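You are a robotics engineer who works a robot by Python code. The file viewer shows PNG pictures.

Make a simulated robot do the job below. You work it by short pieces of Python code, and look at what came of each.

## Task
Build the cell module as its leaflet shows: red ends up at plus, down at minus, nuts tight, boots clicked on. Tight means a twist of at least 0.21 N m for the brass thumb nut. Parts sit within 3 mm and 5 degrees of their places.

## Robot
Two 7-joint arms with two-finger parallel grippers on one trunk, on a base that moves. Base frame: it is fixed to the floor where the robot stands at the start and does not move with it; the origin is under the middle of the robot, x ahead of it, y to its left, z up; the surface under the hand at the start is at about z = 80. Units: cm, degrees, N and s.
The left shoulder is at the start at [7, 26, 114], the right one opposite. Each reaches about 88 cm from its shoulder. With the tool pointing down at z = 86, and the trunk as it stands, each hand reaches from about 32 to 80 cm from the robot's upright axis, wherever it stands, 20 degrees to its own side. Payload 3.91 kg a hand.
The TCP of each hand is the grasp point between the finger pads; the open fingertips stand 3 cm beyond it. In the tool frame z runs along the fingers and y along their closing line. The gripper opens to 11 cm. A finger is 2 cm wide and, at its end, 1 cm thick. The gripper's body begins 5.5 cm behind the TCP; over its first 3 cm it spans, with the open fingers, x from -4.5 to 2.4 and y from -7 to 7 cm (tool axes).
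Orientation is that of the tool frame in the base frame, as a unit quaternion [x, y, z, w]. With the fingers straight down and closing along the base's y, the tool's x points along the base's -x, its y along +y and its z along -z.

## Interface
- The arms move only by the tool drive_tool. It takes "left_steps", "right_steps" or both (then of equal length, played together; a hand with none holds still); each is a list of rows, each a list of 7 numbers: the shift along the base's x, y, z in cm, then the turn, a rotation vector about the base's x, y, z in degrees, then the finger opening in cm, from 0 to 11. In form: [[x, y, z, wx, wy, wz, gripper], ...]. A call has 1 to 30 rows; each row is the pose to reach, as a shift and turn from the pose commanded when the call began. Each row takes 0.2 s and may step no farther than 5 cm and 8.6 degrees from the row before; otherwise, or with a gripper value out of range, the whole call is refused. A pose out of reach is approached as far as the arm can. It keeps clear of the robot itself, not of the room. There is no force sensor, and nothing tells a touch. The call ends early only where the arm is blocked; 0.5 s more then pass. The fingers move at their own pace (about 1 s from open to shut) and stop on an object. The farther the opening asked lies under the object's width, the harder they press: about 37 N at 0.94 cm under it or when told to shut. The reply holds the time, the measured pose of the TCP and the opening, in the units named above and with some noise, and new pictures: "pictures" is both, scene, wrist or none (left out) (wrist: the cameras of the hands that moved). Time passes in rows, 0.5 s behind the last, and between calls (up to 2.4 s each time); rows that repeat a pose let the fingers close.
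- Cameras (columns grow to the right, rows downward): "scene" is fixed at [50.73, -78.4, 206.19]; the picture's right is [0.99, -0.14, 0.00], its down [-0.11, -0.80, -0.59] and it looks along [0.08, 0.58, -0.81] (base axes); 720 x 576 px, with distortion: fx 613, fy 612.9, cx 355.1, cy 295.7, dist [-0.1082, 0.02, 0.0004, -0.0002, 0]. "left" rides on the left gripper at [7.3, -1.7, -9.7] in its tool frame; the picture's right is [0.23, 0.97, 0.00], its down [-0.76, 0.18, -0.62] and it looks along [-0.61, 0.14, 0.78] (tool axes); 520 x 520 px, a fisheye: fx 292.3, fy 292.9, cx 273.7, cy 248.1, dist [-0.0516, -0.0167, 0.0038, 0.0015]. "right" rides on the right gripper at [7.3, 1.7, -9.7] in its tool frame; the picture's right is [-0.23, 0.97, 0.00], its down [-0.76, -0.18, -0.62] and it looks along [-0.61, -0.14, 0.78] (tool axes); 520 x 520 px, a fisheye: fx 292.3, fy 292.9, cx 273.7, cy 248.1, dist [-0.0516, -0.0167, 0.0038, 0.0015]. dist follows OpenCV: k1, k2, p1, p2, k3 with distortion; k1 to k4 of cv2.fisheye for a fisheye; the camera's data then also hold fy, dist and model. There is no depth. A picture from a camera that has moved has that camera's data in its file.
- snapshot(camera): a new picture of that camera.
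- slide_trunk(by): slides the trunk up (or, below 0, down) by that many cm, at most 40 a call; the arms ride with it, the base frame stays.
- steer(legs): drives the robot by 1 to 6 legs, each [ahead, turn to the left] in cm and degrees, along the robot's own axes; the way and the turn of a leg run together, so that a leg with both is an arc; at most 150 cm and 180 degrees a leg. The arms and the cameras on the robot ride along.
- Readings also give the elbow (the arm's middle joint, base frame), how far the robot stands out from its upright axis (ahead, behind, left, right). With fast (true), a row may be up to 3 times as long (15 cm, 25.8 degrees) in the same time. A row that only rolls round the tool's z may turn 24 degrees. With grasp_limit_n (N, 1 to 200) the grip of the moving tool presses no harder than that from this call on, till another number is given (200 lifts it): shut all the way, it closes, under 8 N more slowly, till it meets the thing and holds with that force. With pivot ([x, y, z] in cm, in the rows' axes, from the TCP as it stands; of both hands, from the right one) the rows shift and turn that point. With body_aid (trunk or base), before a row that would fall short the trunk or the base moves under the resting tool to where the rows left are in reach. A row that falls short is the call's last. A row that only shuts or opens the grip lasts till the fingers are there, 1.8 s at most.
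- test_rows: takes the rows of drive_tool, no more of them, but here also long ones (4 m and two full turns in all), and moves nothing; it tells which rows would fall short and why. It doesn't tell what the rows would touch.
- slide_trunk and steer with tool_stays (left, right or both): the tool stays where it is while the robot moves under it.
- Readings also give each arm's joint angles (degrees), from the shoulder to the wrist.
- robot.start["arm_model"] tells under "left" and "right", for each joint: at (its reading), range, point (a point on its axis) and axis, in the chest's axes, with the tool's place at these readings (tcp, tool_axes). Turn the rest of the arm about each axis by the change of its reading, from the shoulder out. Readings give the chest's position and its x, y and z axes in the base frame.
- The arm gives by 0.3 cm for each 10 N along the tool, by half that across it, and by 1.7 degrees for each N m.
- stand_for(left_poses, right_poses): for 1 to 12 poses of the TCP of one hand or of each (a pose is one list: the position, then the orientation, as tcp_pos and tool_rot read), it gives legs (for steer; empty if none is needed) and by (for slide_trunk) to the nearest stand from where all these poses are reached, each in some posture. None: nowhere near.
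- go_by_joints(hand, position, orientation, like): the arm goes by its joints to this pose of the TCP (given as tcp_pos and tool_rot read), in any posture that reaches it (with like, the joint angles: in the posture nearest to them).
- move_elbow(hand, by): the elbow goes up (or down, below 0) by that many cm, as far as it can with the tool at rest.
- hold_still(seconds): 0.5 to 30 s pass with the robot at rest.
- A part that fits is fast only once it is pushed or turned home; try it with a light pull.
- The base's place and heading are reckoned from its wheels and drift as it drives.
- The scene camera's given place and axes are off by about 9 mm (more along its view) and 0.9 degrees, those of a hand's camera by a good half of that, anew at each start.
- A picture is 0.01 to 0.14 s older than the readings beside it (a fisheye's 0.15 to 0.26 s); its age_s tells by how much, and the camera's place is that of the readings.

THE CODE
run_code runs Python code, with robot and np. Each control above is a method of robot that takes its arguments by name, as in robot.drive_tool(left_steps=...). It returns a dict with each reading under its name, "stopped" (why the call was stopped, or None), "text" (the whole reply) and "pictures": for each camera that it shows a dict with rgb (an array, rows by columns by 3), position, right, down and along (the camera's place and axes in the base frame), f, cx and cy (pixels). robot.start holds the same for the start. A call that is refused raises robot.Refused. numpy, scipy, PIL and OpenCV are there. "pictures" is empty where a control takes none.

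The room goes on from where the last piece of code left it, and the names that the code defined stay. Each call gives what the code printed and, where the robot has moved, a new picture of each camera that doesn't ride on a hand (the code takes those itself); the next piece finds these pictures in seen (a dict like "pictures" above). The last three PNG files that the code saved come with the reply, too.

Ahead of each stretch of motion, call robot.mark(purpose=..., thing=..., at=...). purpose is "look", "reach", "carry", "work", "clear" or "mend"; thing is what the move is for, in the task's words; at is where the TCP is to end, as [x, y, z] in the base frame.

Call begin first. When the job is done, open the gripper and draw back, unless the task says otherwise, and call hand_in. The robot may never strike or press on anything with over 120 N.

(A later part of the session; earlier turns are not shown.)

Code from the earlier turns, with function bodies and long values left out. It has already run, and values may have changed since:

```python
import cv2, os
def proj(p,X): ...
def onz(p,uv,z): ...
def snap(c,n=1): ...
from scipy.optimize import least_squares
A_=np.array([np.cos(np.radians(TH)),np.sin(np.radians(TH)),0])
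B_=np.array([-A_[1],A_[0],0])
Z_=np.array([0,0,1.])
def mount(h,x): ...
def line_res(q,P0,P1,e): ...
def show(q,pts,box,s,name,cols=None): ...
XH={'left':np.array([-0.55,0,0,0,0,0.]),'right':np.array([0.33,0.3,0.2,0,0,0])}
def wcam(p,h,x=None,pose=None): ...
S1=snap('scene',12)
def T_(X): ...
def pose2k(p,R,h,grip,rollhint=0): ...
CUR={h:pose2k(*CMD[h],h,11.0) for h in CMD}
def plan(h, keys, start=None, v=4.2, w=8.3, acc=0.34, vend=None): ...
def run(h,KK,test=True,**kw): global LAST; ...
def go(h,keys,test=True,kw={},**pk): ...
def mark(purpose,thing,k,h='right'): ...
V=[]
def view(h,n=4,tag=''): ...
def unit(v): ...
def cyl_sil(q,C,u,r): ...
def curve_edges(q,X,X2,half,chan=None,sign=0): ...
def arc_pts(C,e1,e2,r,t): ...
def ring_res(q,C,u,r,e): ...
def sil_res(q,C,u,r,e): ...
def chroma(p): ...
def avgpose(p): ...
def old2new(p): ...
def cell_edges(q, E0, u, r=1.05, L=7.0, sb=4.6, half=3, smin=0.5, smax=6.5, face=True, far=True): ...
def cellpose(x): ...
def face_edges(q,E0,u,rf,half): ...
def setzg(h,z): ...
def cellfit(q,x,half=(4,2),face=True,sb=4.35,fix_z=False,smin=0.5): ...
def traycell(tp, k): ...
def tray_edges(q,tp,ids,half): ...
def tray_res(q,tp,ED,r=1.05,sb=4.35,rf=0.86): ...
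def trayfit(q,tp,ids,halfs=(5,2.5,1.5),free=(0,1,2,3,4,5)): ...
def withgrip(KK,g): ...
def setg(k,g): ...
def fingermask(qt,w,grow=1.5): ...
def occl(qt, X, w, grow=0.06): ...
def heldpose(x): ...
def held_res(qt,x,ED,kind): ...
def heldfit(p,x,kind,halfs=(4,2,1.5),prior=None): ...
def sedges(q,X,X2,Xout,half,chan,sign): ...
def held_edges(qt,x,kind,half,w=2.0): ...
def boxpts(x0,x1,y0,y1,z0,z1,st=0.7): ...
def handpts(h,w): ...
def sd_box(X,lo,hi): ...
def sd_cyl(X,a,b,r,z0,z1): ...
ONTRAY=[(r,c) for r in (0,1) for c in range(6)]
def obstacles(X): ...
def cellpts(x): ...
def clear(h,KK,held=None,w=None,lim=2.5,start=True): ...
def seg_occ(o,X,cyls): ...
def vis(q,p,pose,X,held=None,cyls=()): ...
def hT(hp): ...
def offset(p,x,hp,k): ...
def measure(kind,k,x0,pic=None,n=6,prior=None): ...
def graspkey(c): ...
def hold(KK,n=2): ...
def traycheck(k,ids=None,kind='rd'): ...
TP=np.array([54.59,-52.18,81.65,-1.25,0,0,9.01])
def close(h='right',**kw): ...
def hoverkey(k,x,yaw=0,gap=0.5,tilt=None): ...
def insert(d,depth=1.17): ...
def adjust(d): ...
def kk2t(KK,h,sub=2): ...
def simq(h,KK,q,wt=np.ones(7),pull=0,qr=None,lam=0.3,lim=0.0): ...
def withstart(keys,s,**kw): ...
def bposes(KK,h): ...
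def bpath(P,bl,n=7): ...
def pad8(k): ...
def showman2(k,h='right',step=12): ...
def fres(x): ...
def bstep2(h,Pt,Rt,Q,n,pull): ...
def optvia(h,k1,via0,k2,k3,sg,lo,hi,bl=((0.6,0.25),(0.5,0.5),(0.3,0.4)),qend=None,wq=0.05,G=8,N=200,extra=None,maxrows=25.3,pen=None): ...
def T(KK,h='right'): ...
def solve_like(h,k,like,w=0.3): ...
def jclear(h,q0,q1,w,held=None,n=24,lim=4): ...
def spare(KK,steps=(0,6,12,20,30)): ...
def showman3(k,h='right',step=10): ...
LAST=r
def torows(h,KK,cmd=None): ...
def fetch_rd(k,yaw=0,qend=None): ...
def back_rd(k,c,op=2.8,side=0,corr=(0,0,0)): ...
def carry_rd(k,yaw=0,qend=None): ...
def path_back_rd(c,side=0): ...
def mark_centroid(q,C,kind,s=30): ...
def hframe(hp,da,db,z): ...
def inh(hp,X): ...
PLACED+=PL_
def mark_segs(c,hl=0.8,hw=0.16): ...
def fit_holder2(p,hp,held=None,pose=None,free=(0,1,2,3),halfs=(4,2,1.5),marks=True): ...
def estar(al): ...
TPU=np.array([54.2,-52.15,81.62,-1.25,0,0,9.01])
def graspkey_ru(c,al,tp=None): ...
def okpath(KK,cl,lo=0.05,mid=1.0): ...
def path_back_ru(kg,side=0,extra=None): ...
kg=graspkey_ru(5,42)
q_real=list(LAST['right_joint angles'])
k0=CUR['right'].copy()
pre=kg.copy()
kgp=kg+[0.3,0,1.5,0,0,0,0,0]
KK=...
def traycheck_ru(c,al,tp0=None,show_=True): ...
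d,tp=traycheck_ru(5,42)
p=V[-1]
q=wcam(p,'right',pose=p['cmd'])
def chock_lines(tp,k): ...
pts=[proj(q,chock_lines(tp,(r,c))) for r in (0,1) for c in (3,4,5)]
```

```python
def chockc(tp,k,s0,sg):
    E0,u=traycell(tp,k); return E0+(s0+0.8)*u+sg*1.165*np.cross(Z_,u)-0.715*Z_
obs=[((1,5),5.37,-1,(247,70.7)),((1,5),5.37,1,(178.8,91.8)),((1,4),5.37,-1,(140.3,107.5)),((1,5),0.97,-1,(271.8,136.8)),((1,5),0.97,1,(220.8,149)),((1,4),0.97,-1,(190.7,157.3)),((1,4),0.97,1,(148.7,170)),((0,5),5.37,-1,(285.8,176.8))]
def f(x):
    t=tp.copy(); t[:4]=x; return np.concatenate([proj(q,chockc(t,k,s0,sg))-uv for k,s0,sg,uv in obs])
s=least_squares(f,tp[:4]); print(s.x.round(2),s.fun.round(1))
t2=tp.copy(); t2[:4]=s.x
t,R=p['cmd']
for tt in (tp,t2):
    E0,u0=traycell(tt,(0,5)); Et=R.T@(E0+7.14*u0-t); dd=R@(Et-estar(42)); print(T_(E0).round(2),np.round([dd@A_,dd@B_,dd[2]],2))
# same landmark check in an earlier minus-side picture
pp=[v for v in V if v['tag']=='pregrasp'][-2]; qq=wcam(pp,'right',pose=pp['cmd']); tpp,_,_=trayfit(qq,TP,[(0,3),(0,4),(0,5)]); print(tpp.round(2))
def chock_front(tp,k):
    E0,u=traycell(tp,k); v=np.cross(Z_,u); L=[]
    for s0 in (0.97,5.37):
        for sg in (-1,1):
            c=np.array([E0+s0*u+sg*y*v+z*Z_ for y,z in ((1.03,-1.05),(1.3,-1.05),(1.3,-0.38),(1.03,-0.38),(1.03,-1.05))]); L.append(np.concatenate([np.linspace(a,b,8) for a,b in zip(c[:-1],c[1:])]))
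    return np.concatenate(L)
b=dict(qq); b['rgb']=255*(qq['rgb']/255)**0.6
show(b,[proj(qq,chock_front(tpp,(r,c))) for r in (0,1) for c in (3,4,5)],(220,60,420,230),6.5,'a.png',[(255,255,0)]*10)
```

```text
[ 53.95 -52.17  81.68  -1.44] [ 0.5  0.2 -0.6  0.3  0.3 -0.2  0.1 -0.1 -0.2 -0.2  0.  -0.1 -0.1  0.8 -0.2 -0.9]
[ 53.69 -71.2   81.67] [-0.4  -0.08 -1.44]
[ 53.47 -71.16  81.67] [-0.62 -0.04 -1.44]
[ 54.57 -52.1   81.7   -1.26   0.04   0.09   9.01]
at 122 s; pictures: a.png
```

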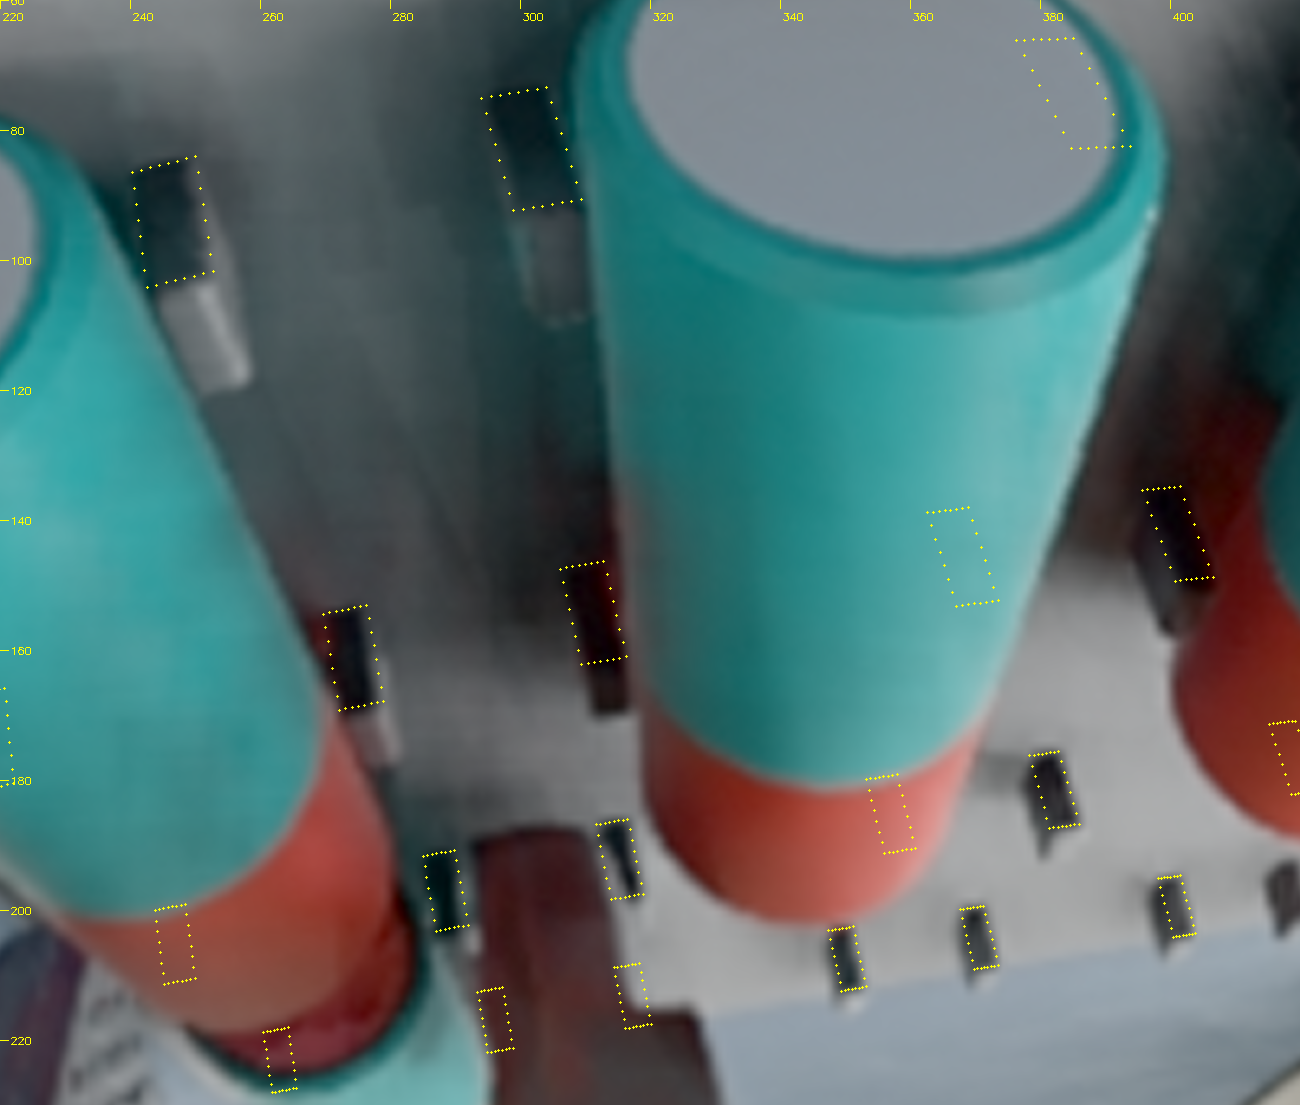

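```python
def chockfit(q,tp,ids,halfs=(5,3,2,1.5)):
    tp=np.array(tp,float); g=q['rgb'].mean(-1)
    sides=[((1.08,-1.05),(1.25,-1.05),(0,-1)),((1.08,-0.38),(1.25,-0.38),(0,1)),((1.3,-0.9),(1.3,-0.5),(1,0)),((1.03,-0.9),(1.03,-0.5),(-1,0))]
    def pt(t,k,s0,sg,yz):
        E0,u=traycell(t,k); return E0+(s0+0.8)*u+sg*yz[0]*np.cross(Z_,u)+yz[1]*Z_
    for half in halfs:
        M=[]
        for k in ids:
            for s0 in (0.97,5.37):
                for sg in (-1,1):
                    c=pt(tp,k,s0,sg,(1.16,-0.7)); uv=proj(q,c)
                    if not(15<uv[0]<505 and 15<uv[1]<260 and np.hypot(uv[0]-273.7,uv[1]-248.1)<270): continue
                    camside=np.sign((q['position']-c)@np.cross(Z_,traycell(tp,k)[1])*sg)
                    for a,b,n in sides:
                        if n[0]==camside: continue
                        X=np.linspace(pt(tp,k,s0,sg,a),pt(tp,k,s0,sg,b),3); dd=unit(X[-1]-X[0]); o=pt(tp,k,s0,sg,np.array(a)+0.02*np.array(n))-X[0]
                        e,st=sedges(q,X,X+0.01*dd,X+o,half,g,1)
                        if (st>3).any(): M.append((k,s0,sg,a,b,e[st>3]))
        def f(x):
            t=tp.copy(); t[:4]=x; return np.concatenate([line_res(q,pt(t,k,s0,sg,a),pt(t,k,s0,sg,b),e) for k,s0,sg,a,b,e in M])
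        s=least_squares(f,tp[:4],loss='cauchy',f_scale=0.5); tp[:4]=s.x
    return tp,[m[-1] for m in M],np.median(np.abs(s.fun))
TPU=np.array([53.95,-52.17,81.68,-1.4,0,0,9.01])
def traycheck_ru(c,al,p=None):
    p=p or view('right',6,'pregrasp'); q=wcam(chroma(p),'right',pose=p['cmd'])
    tp,E,e=chockfit(q,TPU,[(1,j) for j in range(6) if abs(j-c)<=1]); E0,u0=traycell(tp,(0,c)); t,R=p['cmd']; Et=R.T@(E0+7.14*u0-t); d=R@(Et-estar(al)); d=np.array([d@A_,d@B_,d[2]])
    print(' tray',tp.round(2),'res',e.round(2),'end in tool',Et.round(2),'shift',d.round(2))
    show(q,E+[proj(q,arc_pts(E0+6.95*u0,np.cross(Z_,u0),Z_,1.05,np.arange(24)*np.pi/12))],(100,30,440,270),3.6,'a.png')
    return d,tp
d,tp=traycheck_ru(5,42,p)
assert np.abs(d-[-0.62,-0.04,-1.44]).max()<0.12
go_=hold(plan('right',[CUR['right']+np.r_[d,0,0,0,0,0]],v=1.0)); run('right',go_)
d,tp=traycheck_ru(5,42)
```

```text
tray [ 53.86 -52.24  81.69  -1.16   0.     0.     9.01] res 0.35 end in tool [0.93 0.04 4.05] shift [-0.61 -0.08 -1.43]
t=123.3 n=6 err [-0.07 -0.08  0.05] [ 0.3  -0.12 -0.26] grip 2.88 q [  20.   59. -114.   20.  -35.   80.  -41.] trunk 139.86 
 tray [ 53.98 -52.22  81.65  -1.25   0.     0.     9.01] res 0.38 end in tool [ 0.51 -0.06  2.55] shift [ 0.09  0.01 -0.04]
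at 123 s; pictures: scene, a.png
```

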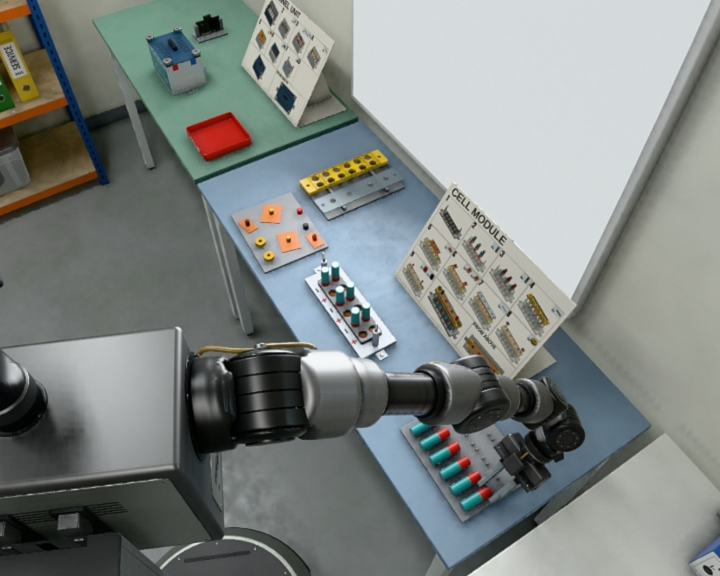

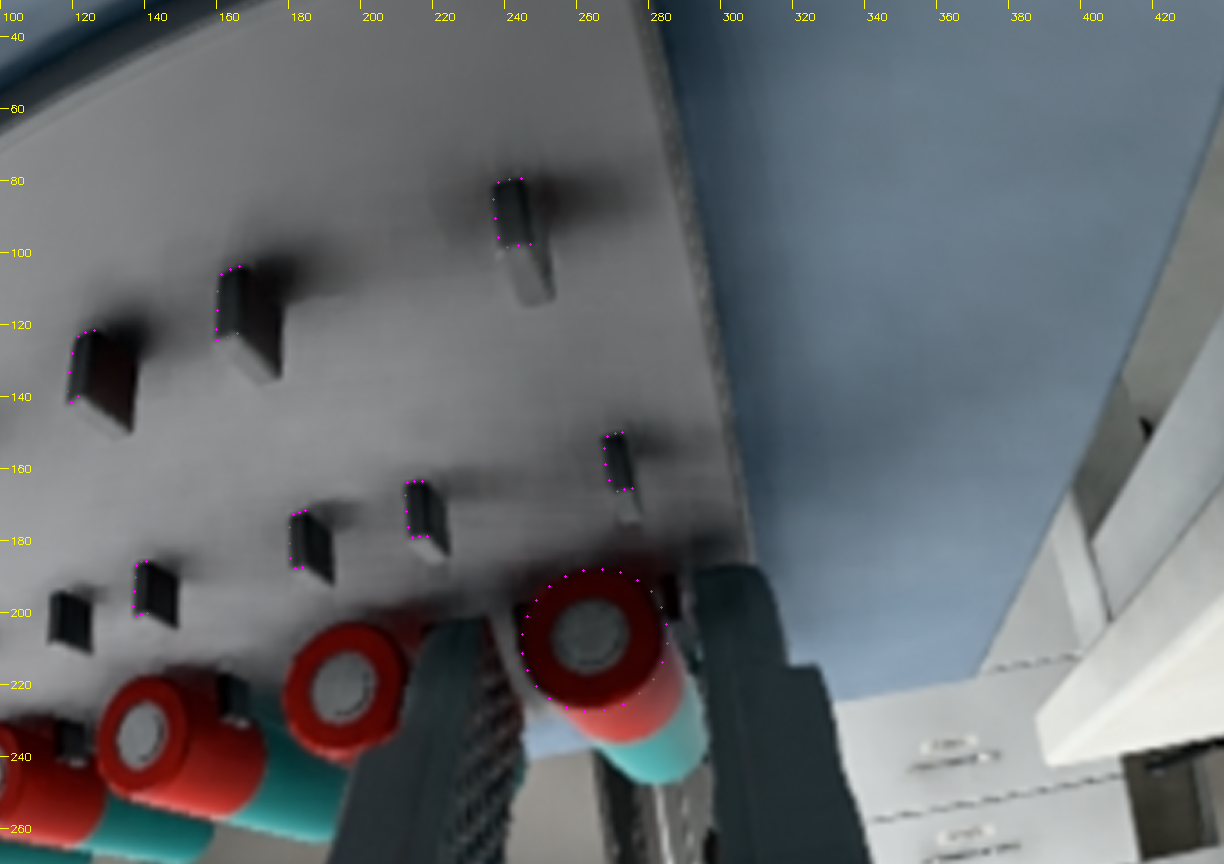

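```python
w=close(); assert 1.85<w<2.1
KGU=CUR['right'].copy()
RB=0.53
def held_edges(qt,x,kind,half,w=2.0):
    E,u=heldpose(x); sb=4.35 if kind=='rd' else 2.65; r=1.05; chroma(qt); out={}
    sil,e1,e2,am=cyl_sil(qt,E,u,r); ee=[]
    s=np.r_[np.linspace(1.2,sb-0.25,12 if kind=='rd' else 6),np.linspace(sb+0.25,6.7,8 if kind=='rd' else 14)][:,None]
    for o in sil:
        X=E+o+s*u; e,st=curve_edges(qt,X,X+0.01*u,half); ee.append(e[(st>6)&~occl(qt,X,w,0.1)])
    out['sil']=np.concatenate(ee)
    t=np.linspace(-1,1,25)*am*0.9; sg=1 if kind=='rd' else -1
    for n,ss,sn in (('bnd',sb,sg),('end',6.95,-sg)):
        X=arc_pts(E+ss*u,e1,e2,r,t); e,st=sedges(qt,X,arc_pts(E+ss*u,e1,e2,r,t+0.01),X+0.05*u,half,qt['rg'],sn); out[n]=e[(st>6)&~occl(qt,X,w,0.1)]
    t=np.arange(36)*np.pi/18
    if kind=='rd':
        X=arc_pts(E,e1,e2,0.86,t); e,st=sedges(qt,X,arc_pts(E,e1,e2,0.86,t+0.01),arc_pts(E,e1,e2,0.9,t),half,qt['rgb'][...,0],-1); out['face']=e[st>4]
    else:
        X=arc_pts(E,e1,e2,RB,t); e,st=sedges(qt,X,arc_pts(E,e1,e2,RB,t+0.01),arc_pts(E,e1,e2,RB+0.05,t),half,qt['rg'],1); out['btn']=e[st>4]
        t=np.pi+np.linspace(-1.3,1.3,19); C=E+0.08*u; X=arc_pts(C,e1,e2,1.04,t); e,st=sedges(qt,X,arc_pts(C,e1,e2,1.04,t+0.01),arc_pts(C,e1,e2,1.1,t),half,qt['rg'],-1); out['top']=e[(st>8)&~occl(qt,X,w,0.1)]
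    return out
def held_res(qt,x,ED,kind):
    E,u=heldpose(x); sb=4.35 if kind=='rd' else 2.65; r=[]
    if len(ED['sil']): r.append(sil_res(qt,E,u,1.05,ED['sil']))
    for n,ss,rr in (('bnd',sb,1.05),('end',6.95,1.05),('face',0,0.86),('top',0.08,1.04),('btn',0,RB)):
        if len(ED.get(n,[])):
            v=ring_res(qt,E+ss*u,u,rr,ED[n]); r.append(v-v.mean() if n=='btn' else v)
    return np.concatenate(r)
p=view('right',6,'held'); HXU=np.array([0.41,-0.05,2.64,48,0.3])
x,ED,qt,s=heldfit(p,HXU,'ru',halfs=(3,2,1.5),prior=np.array([2,3,2,0.05,1.5])); print(x.round(2),np.median(np.abs(s.fun)),0.3*np.sqrt(np.diag(np.linalg.inv(s.jac.T@s.jac))).round(3))
show(qt,list(ED.values()),(220,170,310,260),12,'a.png'); HXU=x.copy()
```

```text
t=124.1 n=1 err [-0.05 -0.05  0.03] [ 0.3  -0.12 -0.26] grip 1.98 q [  20.   58. -114.   20.  -34.   80.  -41.] trunk 139.86 
[ 0.34 -0.06  2.74 48.4  -0.29] 0.1061334376471471 [0.0543 0.0168 0.0918 0.2232 0.1602]
at 124 s; pictures: scene, a.png
```

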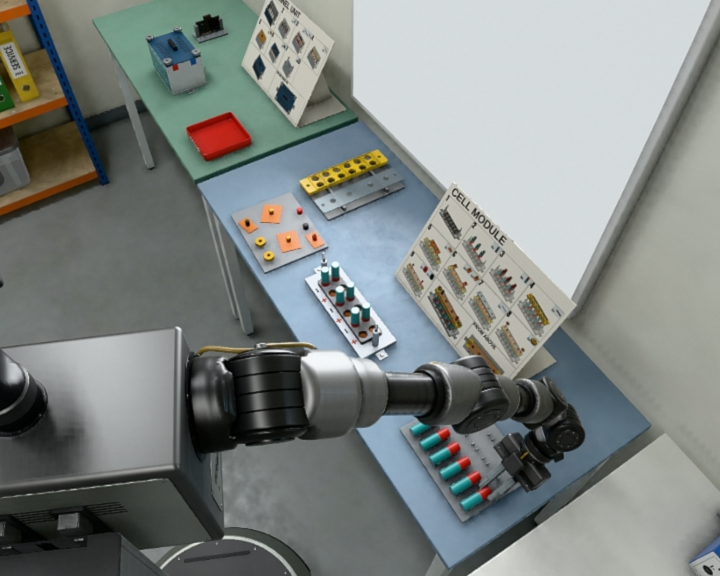

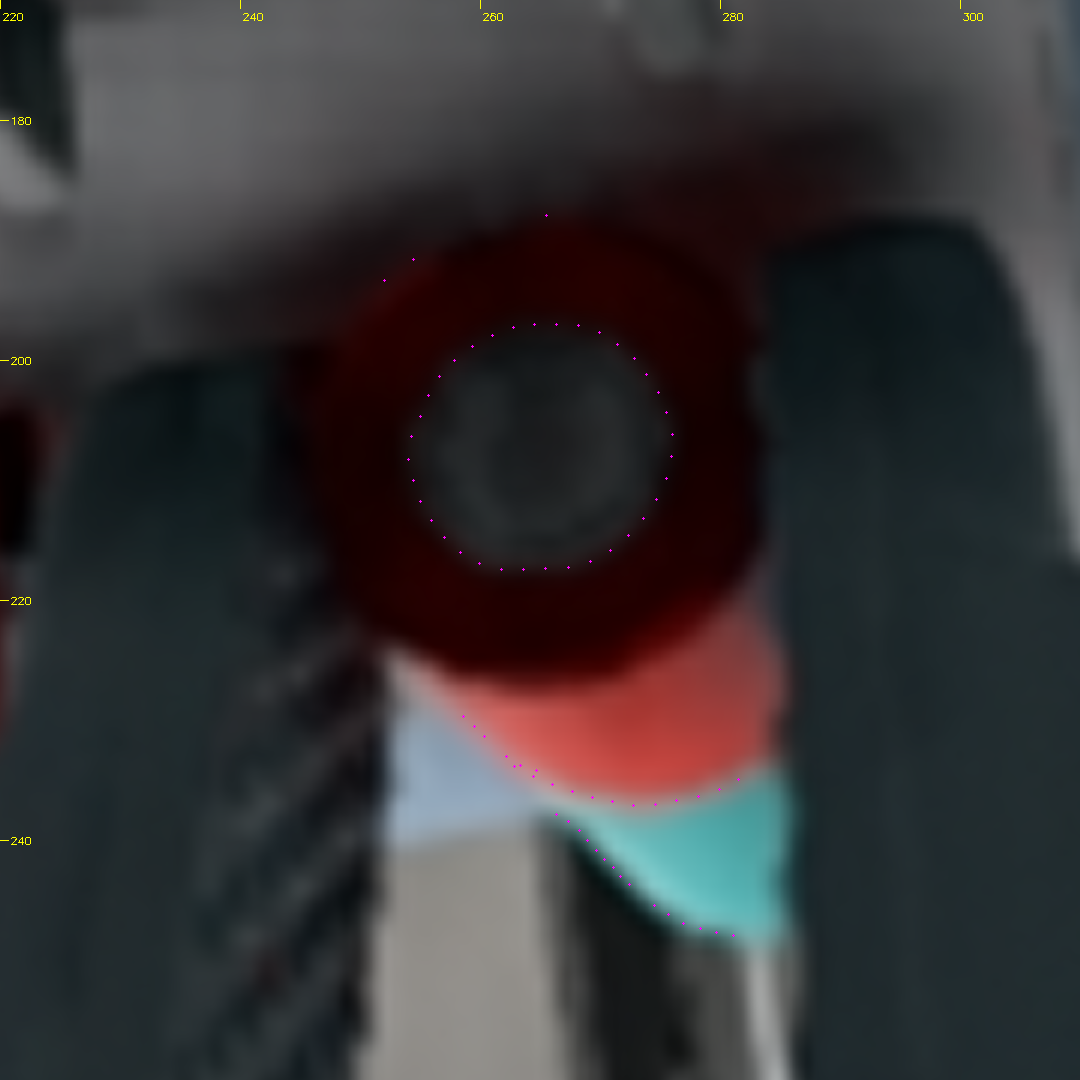

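```python
def carry_ru(k,x,yaw=0,qend=None):
    k0=CUR['right'].copy(); kh=hoverkey(k,x,yaw); kh[1]-=0.04; mark('carry','cell',kh-[0,0,1.6,0,0,0,0,0])
    for zmin,amax in ((95,66),(96.5,64),(98,62),(99.5,60)):
        KK=optvia('right',k0+[-0.3,0.3,5.5,0,0,0,0,0],(61,-36,zmin+0.5,0,-8,-180,0),kh+[0.8,0,8.2,0,-8,0,0,0],kh,[2,4,1,15,12,10,8],[55,-48,zmin,-30,-25,-215,-20],[amax,-25,zmin+3,40,30,-145,20],bl=((0.6,0.2),(0.5,0.5),(0.4,0.4)),extra=kh-[0,0,1.7,0,0,0,0,0],qend=qend,G=7)
        KK=hold(KK,2); c=clear('right',KK,cellpts(x)); print(len(KK),c)
        if okpath(KK,c,0.3,1.0) and 'every' in T(np.r_[KK,(kh-[0,0,1.7,0,0,0,0,0])[None]]): return KK
    raise RuntimeError('no clear path')
HXU=np.array([0.38,-0.05,2.68,48.15,0.2]); PRU=np.array([2,3,2,0.05,1.5])
KK=carry_ru(7,HXU); run('right',KK)
d,tl,x=measure('ru',7,HXU,'b.png',prior=PRU)
```

```text
via [  66.   -25.9   95.1    9.7  -25.  -202.7    5.8] margins [ 86.  33.  18.  18.  14.  35. 119.] rows 20.9 qend [  68.   10. -129.   37.  -62.  -29.   21.]
25 {('finger', 'table'): (0.99, 0.0), ('finger', 'traycells'): (1.0, 0.5), ('held', 'table'): (0.59, 0.0), ('held', 'traycells'): (1.71, 0.0), ('cam', 'leaflet'): (1.01, 7.5), ('held', 'post'): (0.64, 12.5), ('held', 'cells'): (1.41, 19.5), ('finger', 'cells'): (0.88, 23.0), ('held', 'holder'): (0.45, 25.0)}
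  via [  64.   -25.    96.5   11.1  -25.  -208.1    5.7] margins [ 85.  33.  19.  18.  14.  35. 119.] rows 21.3 qend [  68.   10. -128.   37.  -62.  -29.   21.]
26 {('finger', 'table'): (0.99, 0.0), ('finger', 'traycells'): (0.99, 0.5), ('held', 'table'): (0.59, 0.0), ('held', 'traycells'): (1.71, 0.0), ('cam', 'leaflet'): (1.84, 5.5), ('held', 'post'): (2.01, 13.0), ('held', 'cells'): (1.44, 21.5), ('finger', 'cells'): (0.88, 24.0), ('held', 'holder'): (0.45, 26.0)}
t=129.4 n=26 err [-0.02 -0.07  0.09] [0.06 0.06 0.05] grip 1.98 q [  67.   17. -109.   44.  -65.  -46.   12.] trunk 139.87 
 held [ 0.39 -0.04  2.67 47.97  0.19] holder [ 59.97 -16.37  82.14  -0.06   1.09] res 0.09 0.19 offset [-0.04  0.01 -0.62] tilt [ 0.18 -0.19]
at 129 s; pictures: scene, b.png
```

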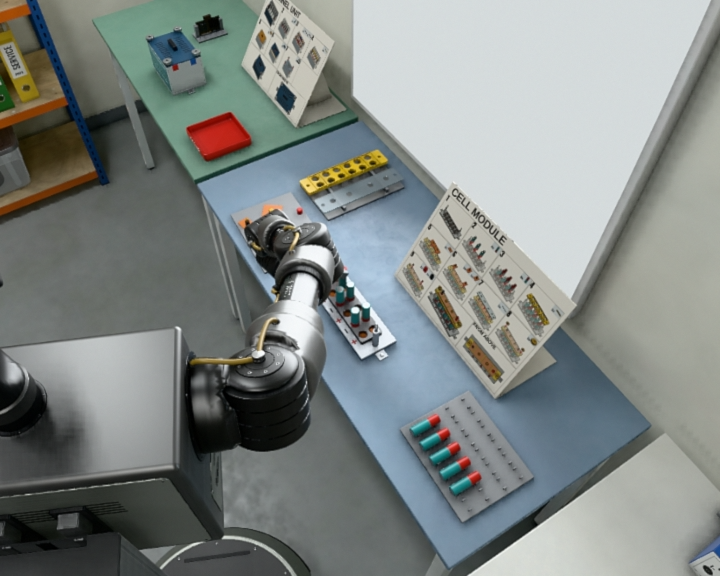

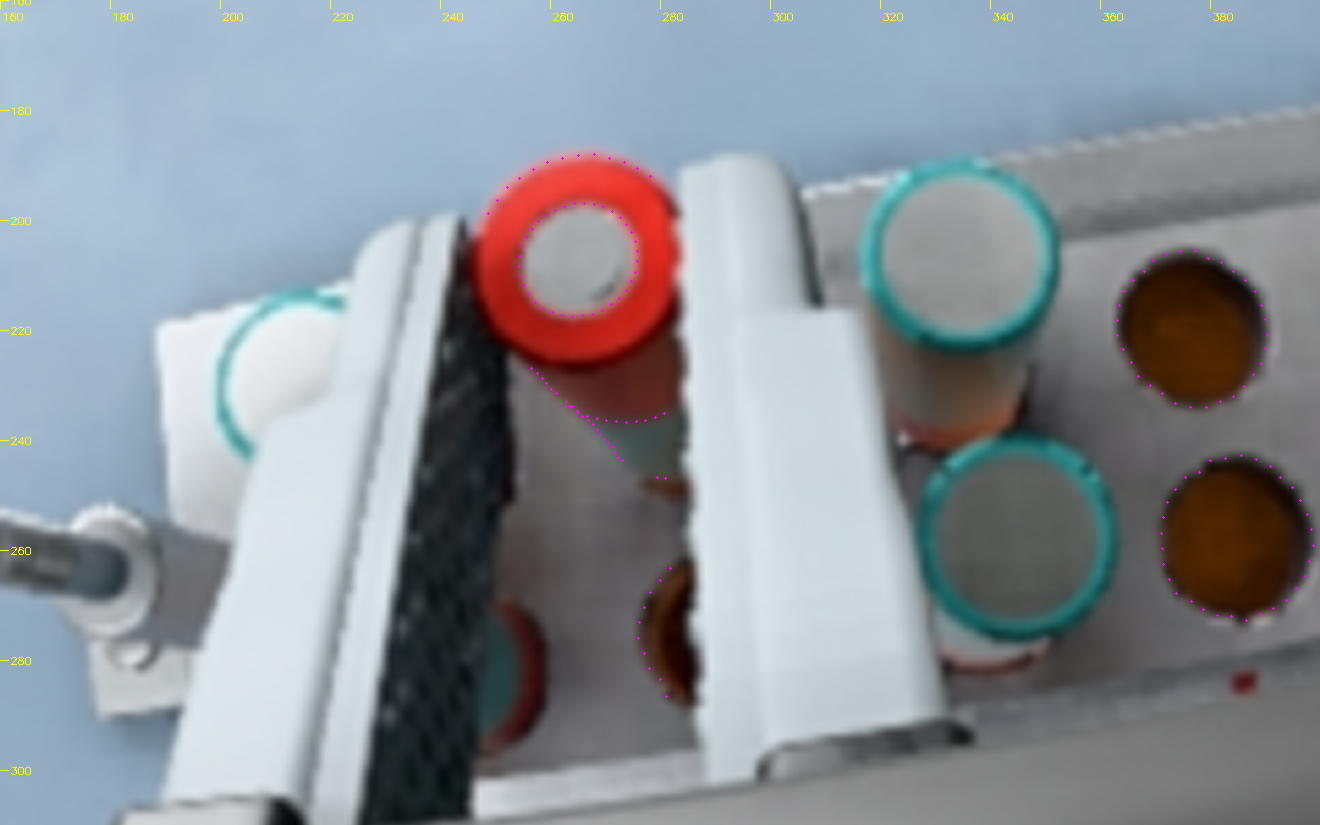

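```python
insert(d,1.15)
d,tl,x=measure('ru',7,x,'c.png',prior=PRU)
def moved(box,S=None,ref=None):
    S=S or snap('scene',6); ref=ref or S1; x0,y0,x1,y1=box
    a=ref['rgb'][y0:y1,x0:x1].mean(-1).astype(np.float32); b=S['rgb'][y0:y1,x0:x1].mean(-1).astype(np.float32)
    return np.round(cv2.phaseCorrelate(a,b,cv2.createHanningWindow(a.shape[::-1],cv2.CV_32F))[0],2)
print('leaflet',moved((450,260,570,390)))
print(clear('right',np.array([setg(CUR['right'],2.45)]),w=2.5))
```

```text
t=130.9 n=7 err [ 0.09 -0.28  0.1 ] [0.01 0.07 0.15] grip 1.98 q [  65.   15. -109.   38.  -61.  -44.    8.] trunk 139.86 
 held [ 0.39 -0.04  2.66 47.92  0.17] holder [ 59.91 -16.32  82.22   0.32   1.09] res 0.11 0.3 offset [-0.09  0.06  1.22] tilt [ 0.23 -0.17]
leaflet [-0.   0.5]
{('finger', 'cells'): (0.39, 0.0)}
at 131 s; pictures: scene, c.png
```

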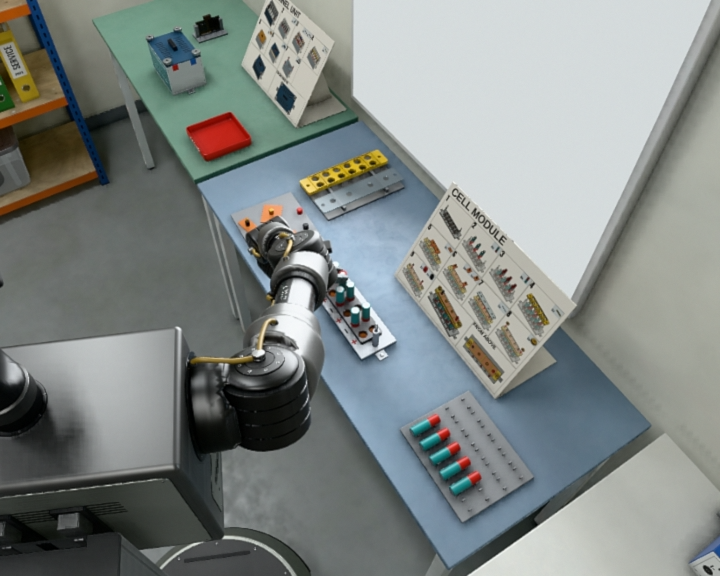

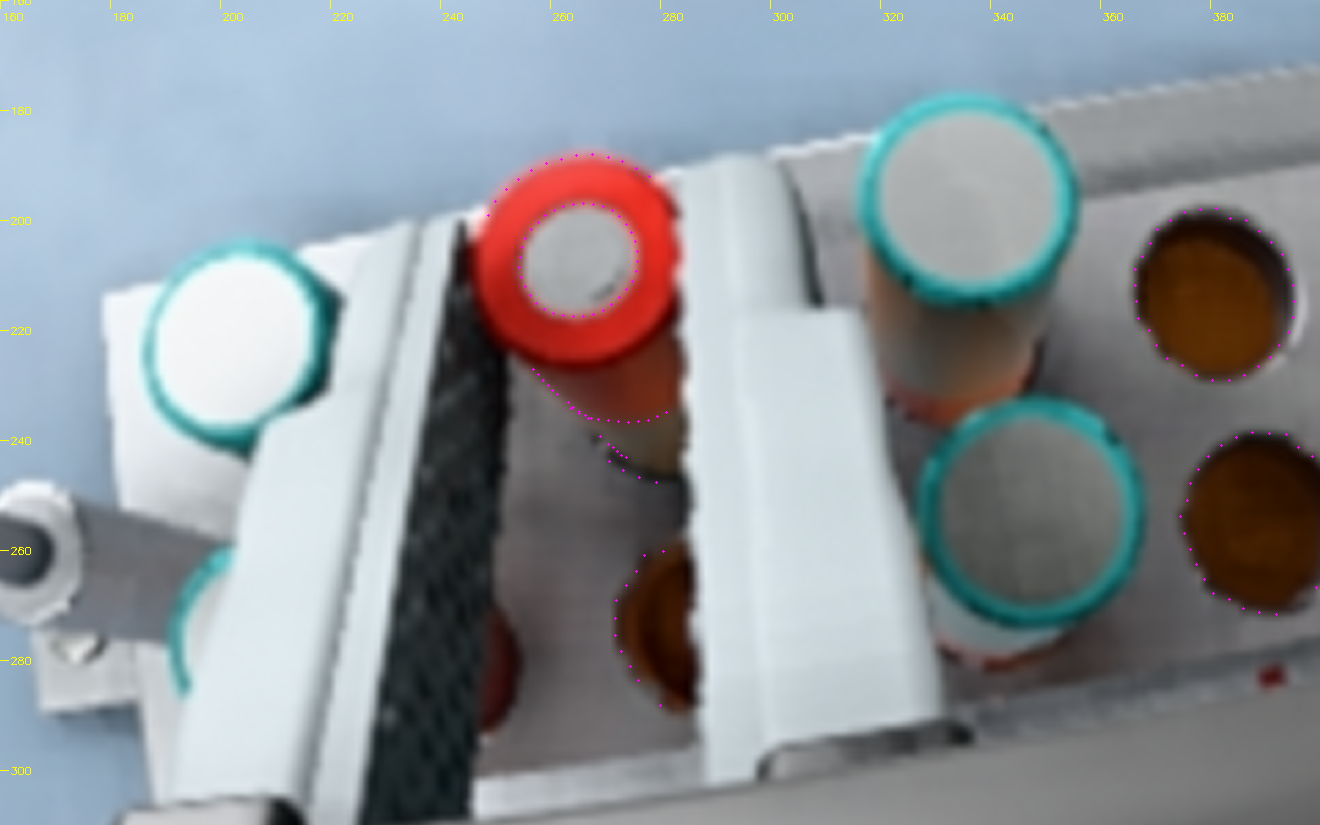

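```python
print('leaflet',moved((440,260,568,388)))
def leafpen(lim):
    c,Rc=mount('right',XH['right']); pts=np.r_[c+np.array([[x,y,z] for x in (-1.6,1.6) for y in (-1.6,1.6) for z in (-3,0.3)])@Rc,[[5.5*np.cos(a),5.5*np.sin(a),z] for a in np.arange(8)*np.pi/4 for z in (-13,-24)],[[2.4,y,-12.5] for y in (-7.3,7.3)]]
    def pen(p,R):
        X=T_(p[:,None]+pts@R.transpose(0,2,1)); L=np.stack([(X[...,0]-75.2)*0.942-(X[...,2]-80)*0.335,X[...,1],(X[...,0]-75.2)*0.335+(X[...,2]-80)*0.942],-1)
        return np.maximum(lim-sd_box(L,[0,-55,0],[3,-12.7,29.7]).min(1),0)
    return pen
def okpath(KK,cl,lo=0.05,mid=1.0,leaf=2.3): return all(v[0]>(leaf if n[1]=='leaflet' else lo if (v[1]<1.5 or v[1]>len(KK)-6) else mid) for n,v in cl.items())
def path_back_ru(kg,side=0,leaf=3.0):
    k0=CUR['right'].copy(); pre=kg.copy(); pre[2]=87; pre[0]-=0.6
    for i in range(3):
        KK=optvia('right',k0+[-0.3,side,6,0,0,0,0,0],(61,-32,95.5,0,-8,-180,2.9),pre,kg,[2,4,1,15,12,10,8],[54,-48,94.5,-30,-25,-215,-20],[66,-22,99,40,30,-145,20],G=7,qend=np.array([25,60,-120,30,-15,72,-20]),wq=0.03,pen=leafpen(leaf))
        KK=hold(KK,2); cl=clear('right',KK,w=2.9 ,lim=3); print(len(KK),cl)
        if okpath(KK,cl,leaf=leaf-0.6) and 'every' in T(KK): return KK
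    raise RuntimeError
def carry_ru(k,x,yaw=0,qend=None,leaf=3.0):
    k0=CUR['right'].copy(); kh=hoverkey(k,x,yaw); kh[1]-=0.02; mark('carry','cell',kh-[0,0,1.6,0,0,0,0,0])
    for zmin in (96.5,98,99.5):
        KK=optvia('right',k0+[-0.6,0.3,5.5,0,0,0,0,0],(61,-33,zmin+0.5,0,-8,-180,0),kh+[0.8,0,8.2,0,-8,0,0,0],kh,[2,4,1,15,12,10,8],[55,-48,zmin,-30,-25,-215,-20],[66,-22,zmin+3,40,30,-145,20],bl=((0.6,0.2),(0.5,0.5),(0.4,0.4)),extra=kh-[0,0,1.7,0,0,0,0,0],qend=qend,G=7,pen=leafpen(leaf))
        KK=hold(KK,2); c=clear('right',KK,cellpts(x),lim=3); print(len(KK),c)
        if okpath(KK,c,0.3,1.0,leaf-0.6) and 'every' in T(np.r_[KK,(kh-[0,0,1.7,0,0,0,0,0])[None]]): return KK
    raise RuntimeError('no clear path')
def back_ru(k,c,al,op=2.5,side=0,leaf=3.0):
    k0=setg(CUR['right'],op); mark('clear','cell',k0); run('right',k0[None],test=False); PLACED.append(k); ONTRAY.remove((0,c))
    kg=graspkey_ru(c,al); KK=path_back_ru(kg,side,leaf); mark('reach','cell',kg); run('right',KK)
    return traycheck_ru(c,al)
TPU=np.array([53.98,-52.2,81.67,-1.3,0,0,9.01])
d,tp=back_ru(7,4,42)
```

```text
leaflet [-0.   -0.01]
t=131.9 n=1 err [ 0.1  -0.23  0.08] [-0.05  0.08  0.  ] grip 2.45 q [  65.   15. -109.   38.  -61.  -44.    8.] trunk 139.87 
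  via [  62.8  -22.    94.5   40.    -7.6 -153.9   19.7] margins [ 95.  38.  20.  31.  14.  42. 138.] rows 18.6 qend [  29.   63. -120.   33.  -25.   73.  -28.]
23 {('finger', 'cells'): (0.19, 0.0), ('cam', 'leaflet'): (2.85, 15.5), ('finger', 'traycells'): (0.54, 23.0), ('finger', 'table'): (0.97, 21.0)}
t=136.8 n=23 err [ 0.1  -0.27  0.12] [0.14 0.22 0.09] grip 2.86 q [  28.   61. -118.   30.  -32.   75.  -35.] trunk 139.82 
 tray [ 53.94 -51.97  81.61  -1.55   0.     0.     9.01] res 0.39 end in tool [ 0.38 -0.25  2.7 ] shift [-0.11  0.2  -0.06]
at 137 s; pictures: scene, a.png
```

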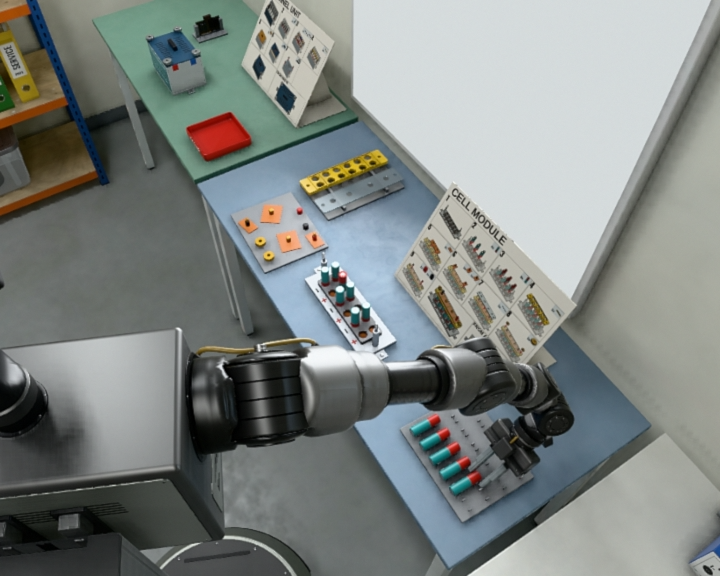

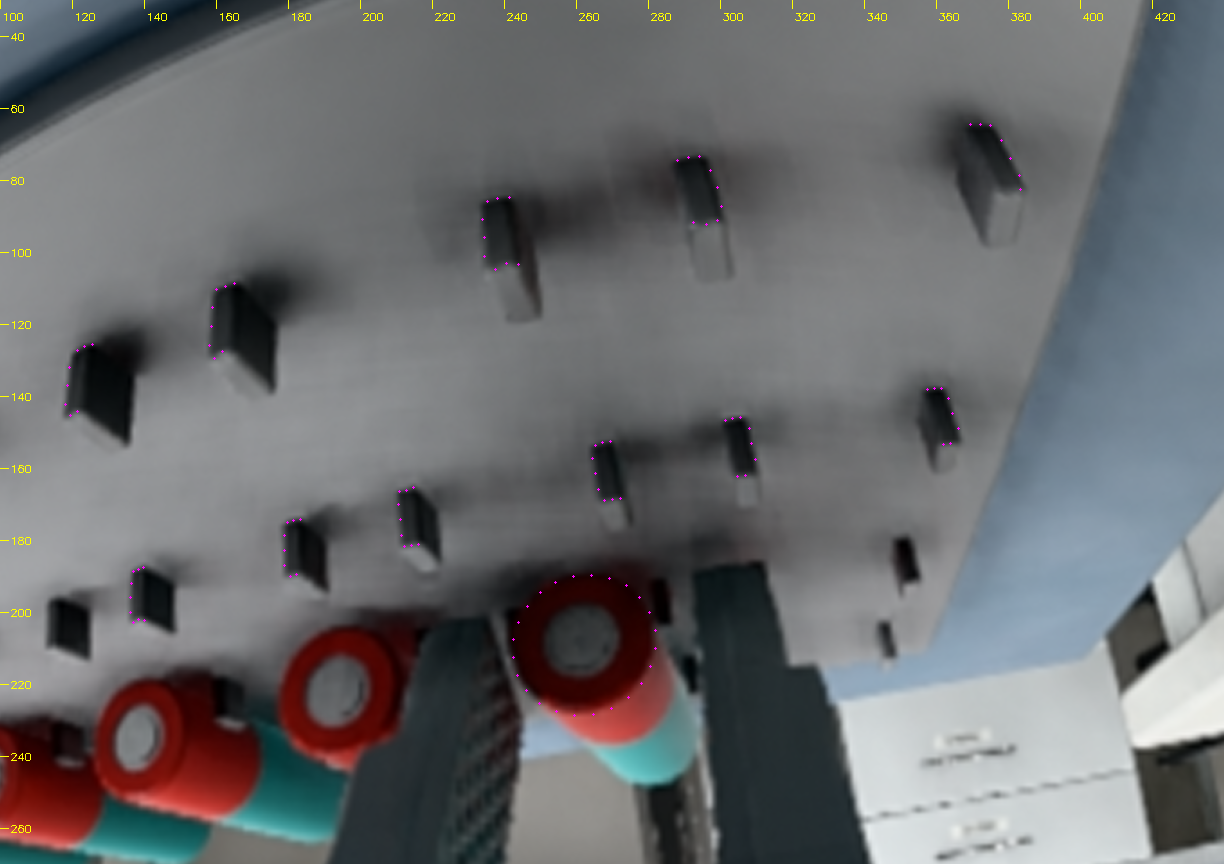

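```python
def adjust_close(d):
    k0=CUR['right'].copy(); k=k0+np.r_[d,0,0,0,0,0]
    run('right',np.array([k,k,k,setg(k,0)]),test=False); return LAST['right_grip_width']
w=adjust_close([-0.08,0.17,-0.04]); assert 1.85<w<2.1
KK=carry_ru(9,HXU); run('right',KK)
d,tl,x=measure('ru',9,HXU,'b.png',prior=PRU)
```

```text
t=137.9 n=4 err [-0.06 -0.28  0.12] [0.05 0.13 0.25] grip 1.95 q [  29.   61. -118.   30.  -32.   75.  -35.] trunk 139.82 
  via [  61.5  -40.2   96.5   29.8  -25.  -174.7   -6.5] margins [ 79.  42.  13.  28.  12.  41. 131.] rows 17.5 qend [  73.   19. -134.   63.  -66.  -36.   38.]
22 {('finger', 'table'): (0.93, 0.0), ('finger', 'traycells'): (0.79, 0.5), ('held', 'table'): (0.53, 0.0), ('held', 'traycells'): (1.51, 0.0), ('held', 'post'): (1.33, 13.0), ('held', 'cells'): (1.29, 16.5), ('finger', 'cells'): (0.87, 20.0), ('held', 'holder'): (0.45, 22.0)}
t=142.7 n=22 err [-0.12 -0.18  0.09] [ 0.25  0.01 -0.11] grip 1.95 q [  71.   25. -120.   66.  -72.  -45.   33.] trunk 139.85 
 held [ 0.35 -0.05  2.69 47.79  0.27] holder [ 59.94 -16.43  82.28   0.29   1.09] res 0.06 0.28 offset [-0.07 -0.05 -0.44] tilt [ 0.36 -0.27]
at 143 s; pictures: scene, b.png
```

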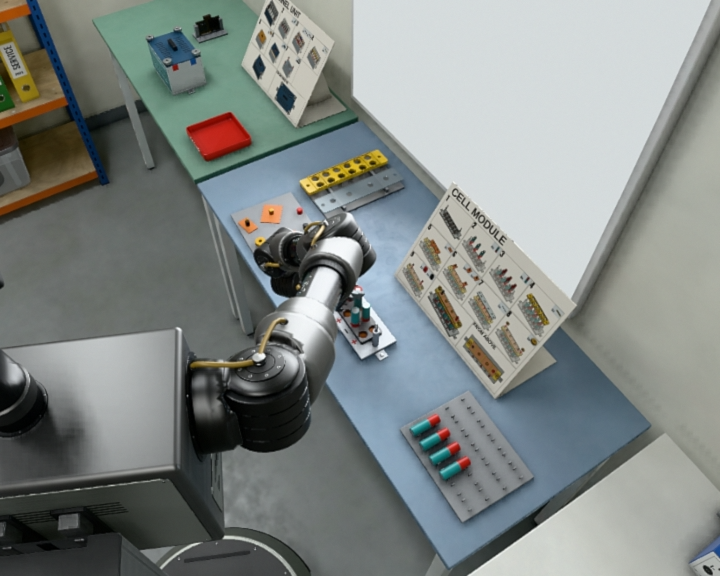

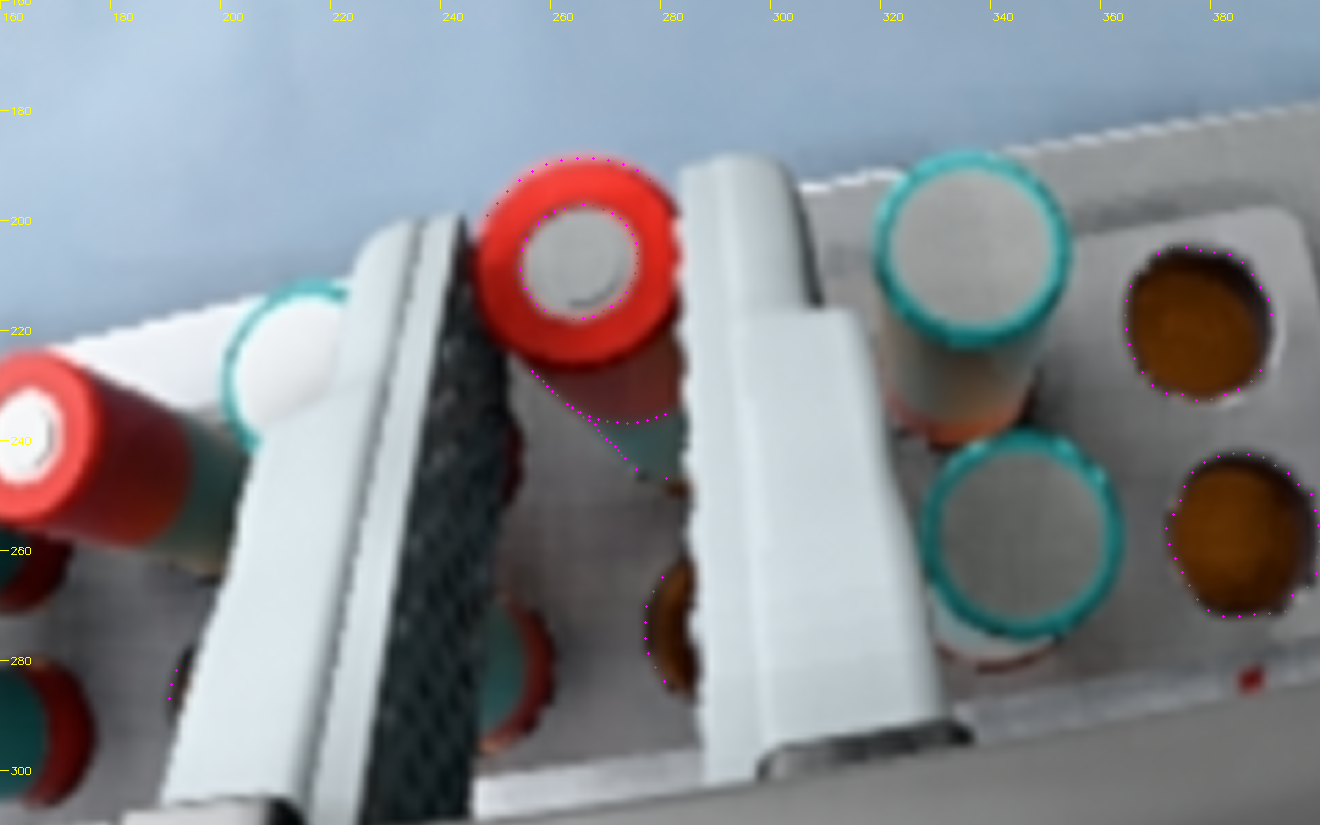

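```python
insert(d*[0.9,0.6,1],1.15)
d,tl,x=measure('ru',9,x,'c.png',prior=PRU); assert d[2]>0.9
def plate_edges(p,q,hp,held,lines,half):
    out=[]; ch=q['rgb'][...,2]-q['rgb'][...,0]
    for p0,p1,n in lines:
        p0,p1,n=map(np.array,(p0,p1,n)); L=np.linalg.norm(p1-p0); pts=np.linspace(p0,p1,int(L/0.5)); dd=(p1-p0)/L
        X=np.array([hframe(hp,*u,-1.25) for u in pts]); m=vis(q,p,p['cmd'],X,held)&vis(q,p,p['cmd'],np.array([hframe(hp,*(u-0.3*n),-1.25) for u in pts]),held)&vis(q,p,p['cmd'],np.array([hframe(hp,*(u+0.3*n),-1.25) for u in pts]),held)
        if m.sum()<2: out.append((p0,p1,np.zeros((0,2)))); continue
        X2=np.array([hframe(hp,*(u+0.01*dd),-1.25) for u in pts]); Xo=np.array([hframe(hp,*(u+0.02*n),-1.25) for u in pts])
        e,st=sedges(q,X[m],X2[m],Xo[m],half,q['rgb'][...,0],-1); out.append((p0,p1,e[st>6]))
    return out
LINES=[((5,-13.5),(5,13.5),(1,0)),((-4.5,-14),(4.5,-14),(0,-1)),((-4.5,14),(4.5,14),(0,1)),((-5,-13.5),(-5,13.5),(-1,0))]
for p in [v for v in V if 'hp' in v][::2]:
    q=wcam(p,'right',pose=p['cmd']); o=plate_edges(p,q,p['hp'],p['x'],LINES,3); s=''
    for (p0,p1,e),ax in zip(o,(0,1,1,0)):
        if len(e)>3:
            v=np.array([inh(p['hp'],X) for X in onz(q,e,p['hp'][3]-1.25)])[:,ax]; s+=' %6.2f(%.2f,%2d)'%(np.median(v),np.std(v),len(v))
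        else: s+='        -       '
    print(p['k'][:2].round(1),s)
```

```text
t=144.1 n=7 err [-0.02 -0.13  0.19] [ 0.02 -0.04 -0.21] grip 1.95 q [  69.   24. -120.   63.  -70.  -45.   31.] trunk 139.85 
 held [ 0.34 -0.04  2.71 47.87  0.23] holder [ 59.91 -16.4   82.18   0.25   1.09] res 0.07 0.34 offset [-0.04  0.01  1.07] tilt [ 0.28 -0.23]
[61.4 -7.3]    4.92(0.03,14)        -               -               -       
[61.4 -7.3]    4.94(0.02,16)        -               -               -       
[61.4 -7.3]    4.90(0.03,13)        -               -               -       
[ 61.6 -14.6]    4.91(0.02,22) -13.84(0.02, 9)        -               -       
[ 61.3 -21.9]    4.92(0.02,32) -13.97(0.03, 5)  13.76(0.02, 4)  -4.95(0.02,25)
[ 58.4 -21.8]    4.91(0.02,27) -13.96(0.04, 7)  13.78(0.01, 5)  -4.97(0.02,29)
[ 58.4 -14.6]    4.93(0.02,22) -13.91(0.03, 8)  13.79(0.02, 6)  -4.96(0.02,15)
[58.4 -7.5]    4.87(0.02,11)        -               -         -5.00(0.02,40)
[ 61.4 -11. ]    4.90(0.03,18) -13.87(0.03, 7)  13.82(0.02, 6)        -       
[ 61.4 -18.2]    4.88(0.02,22) -13.91(0.03,10)        -               -
at 144 s; pictures: scene, c.png
```

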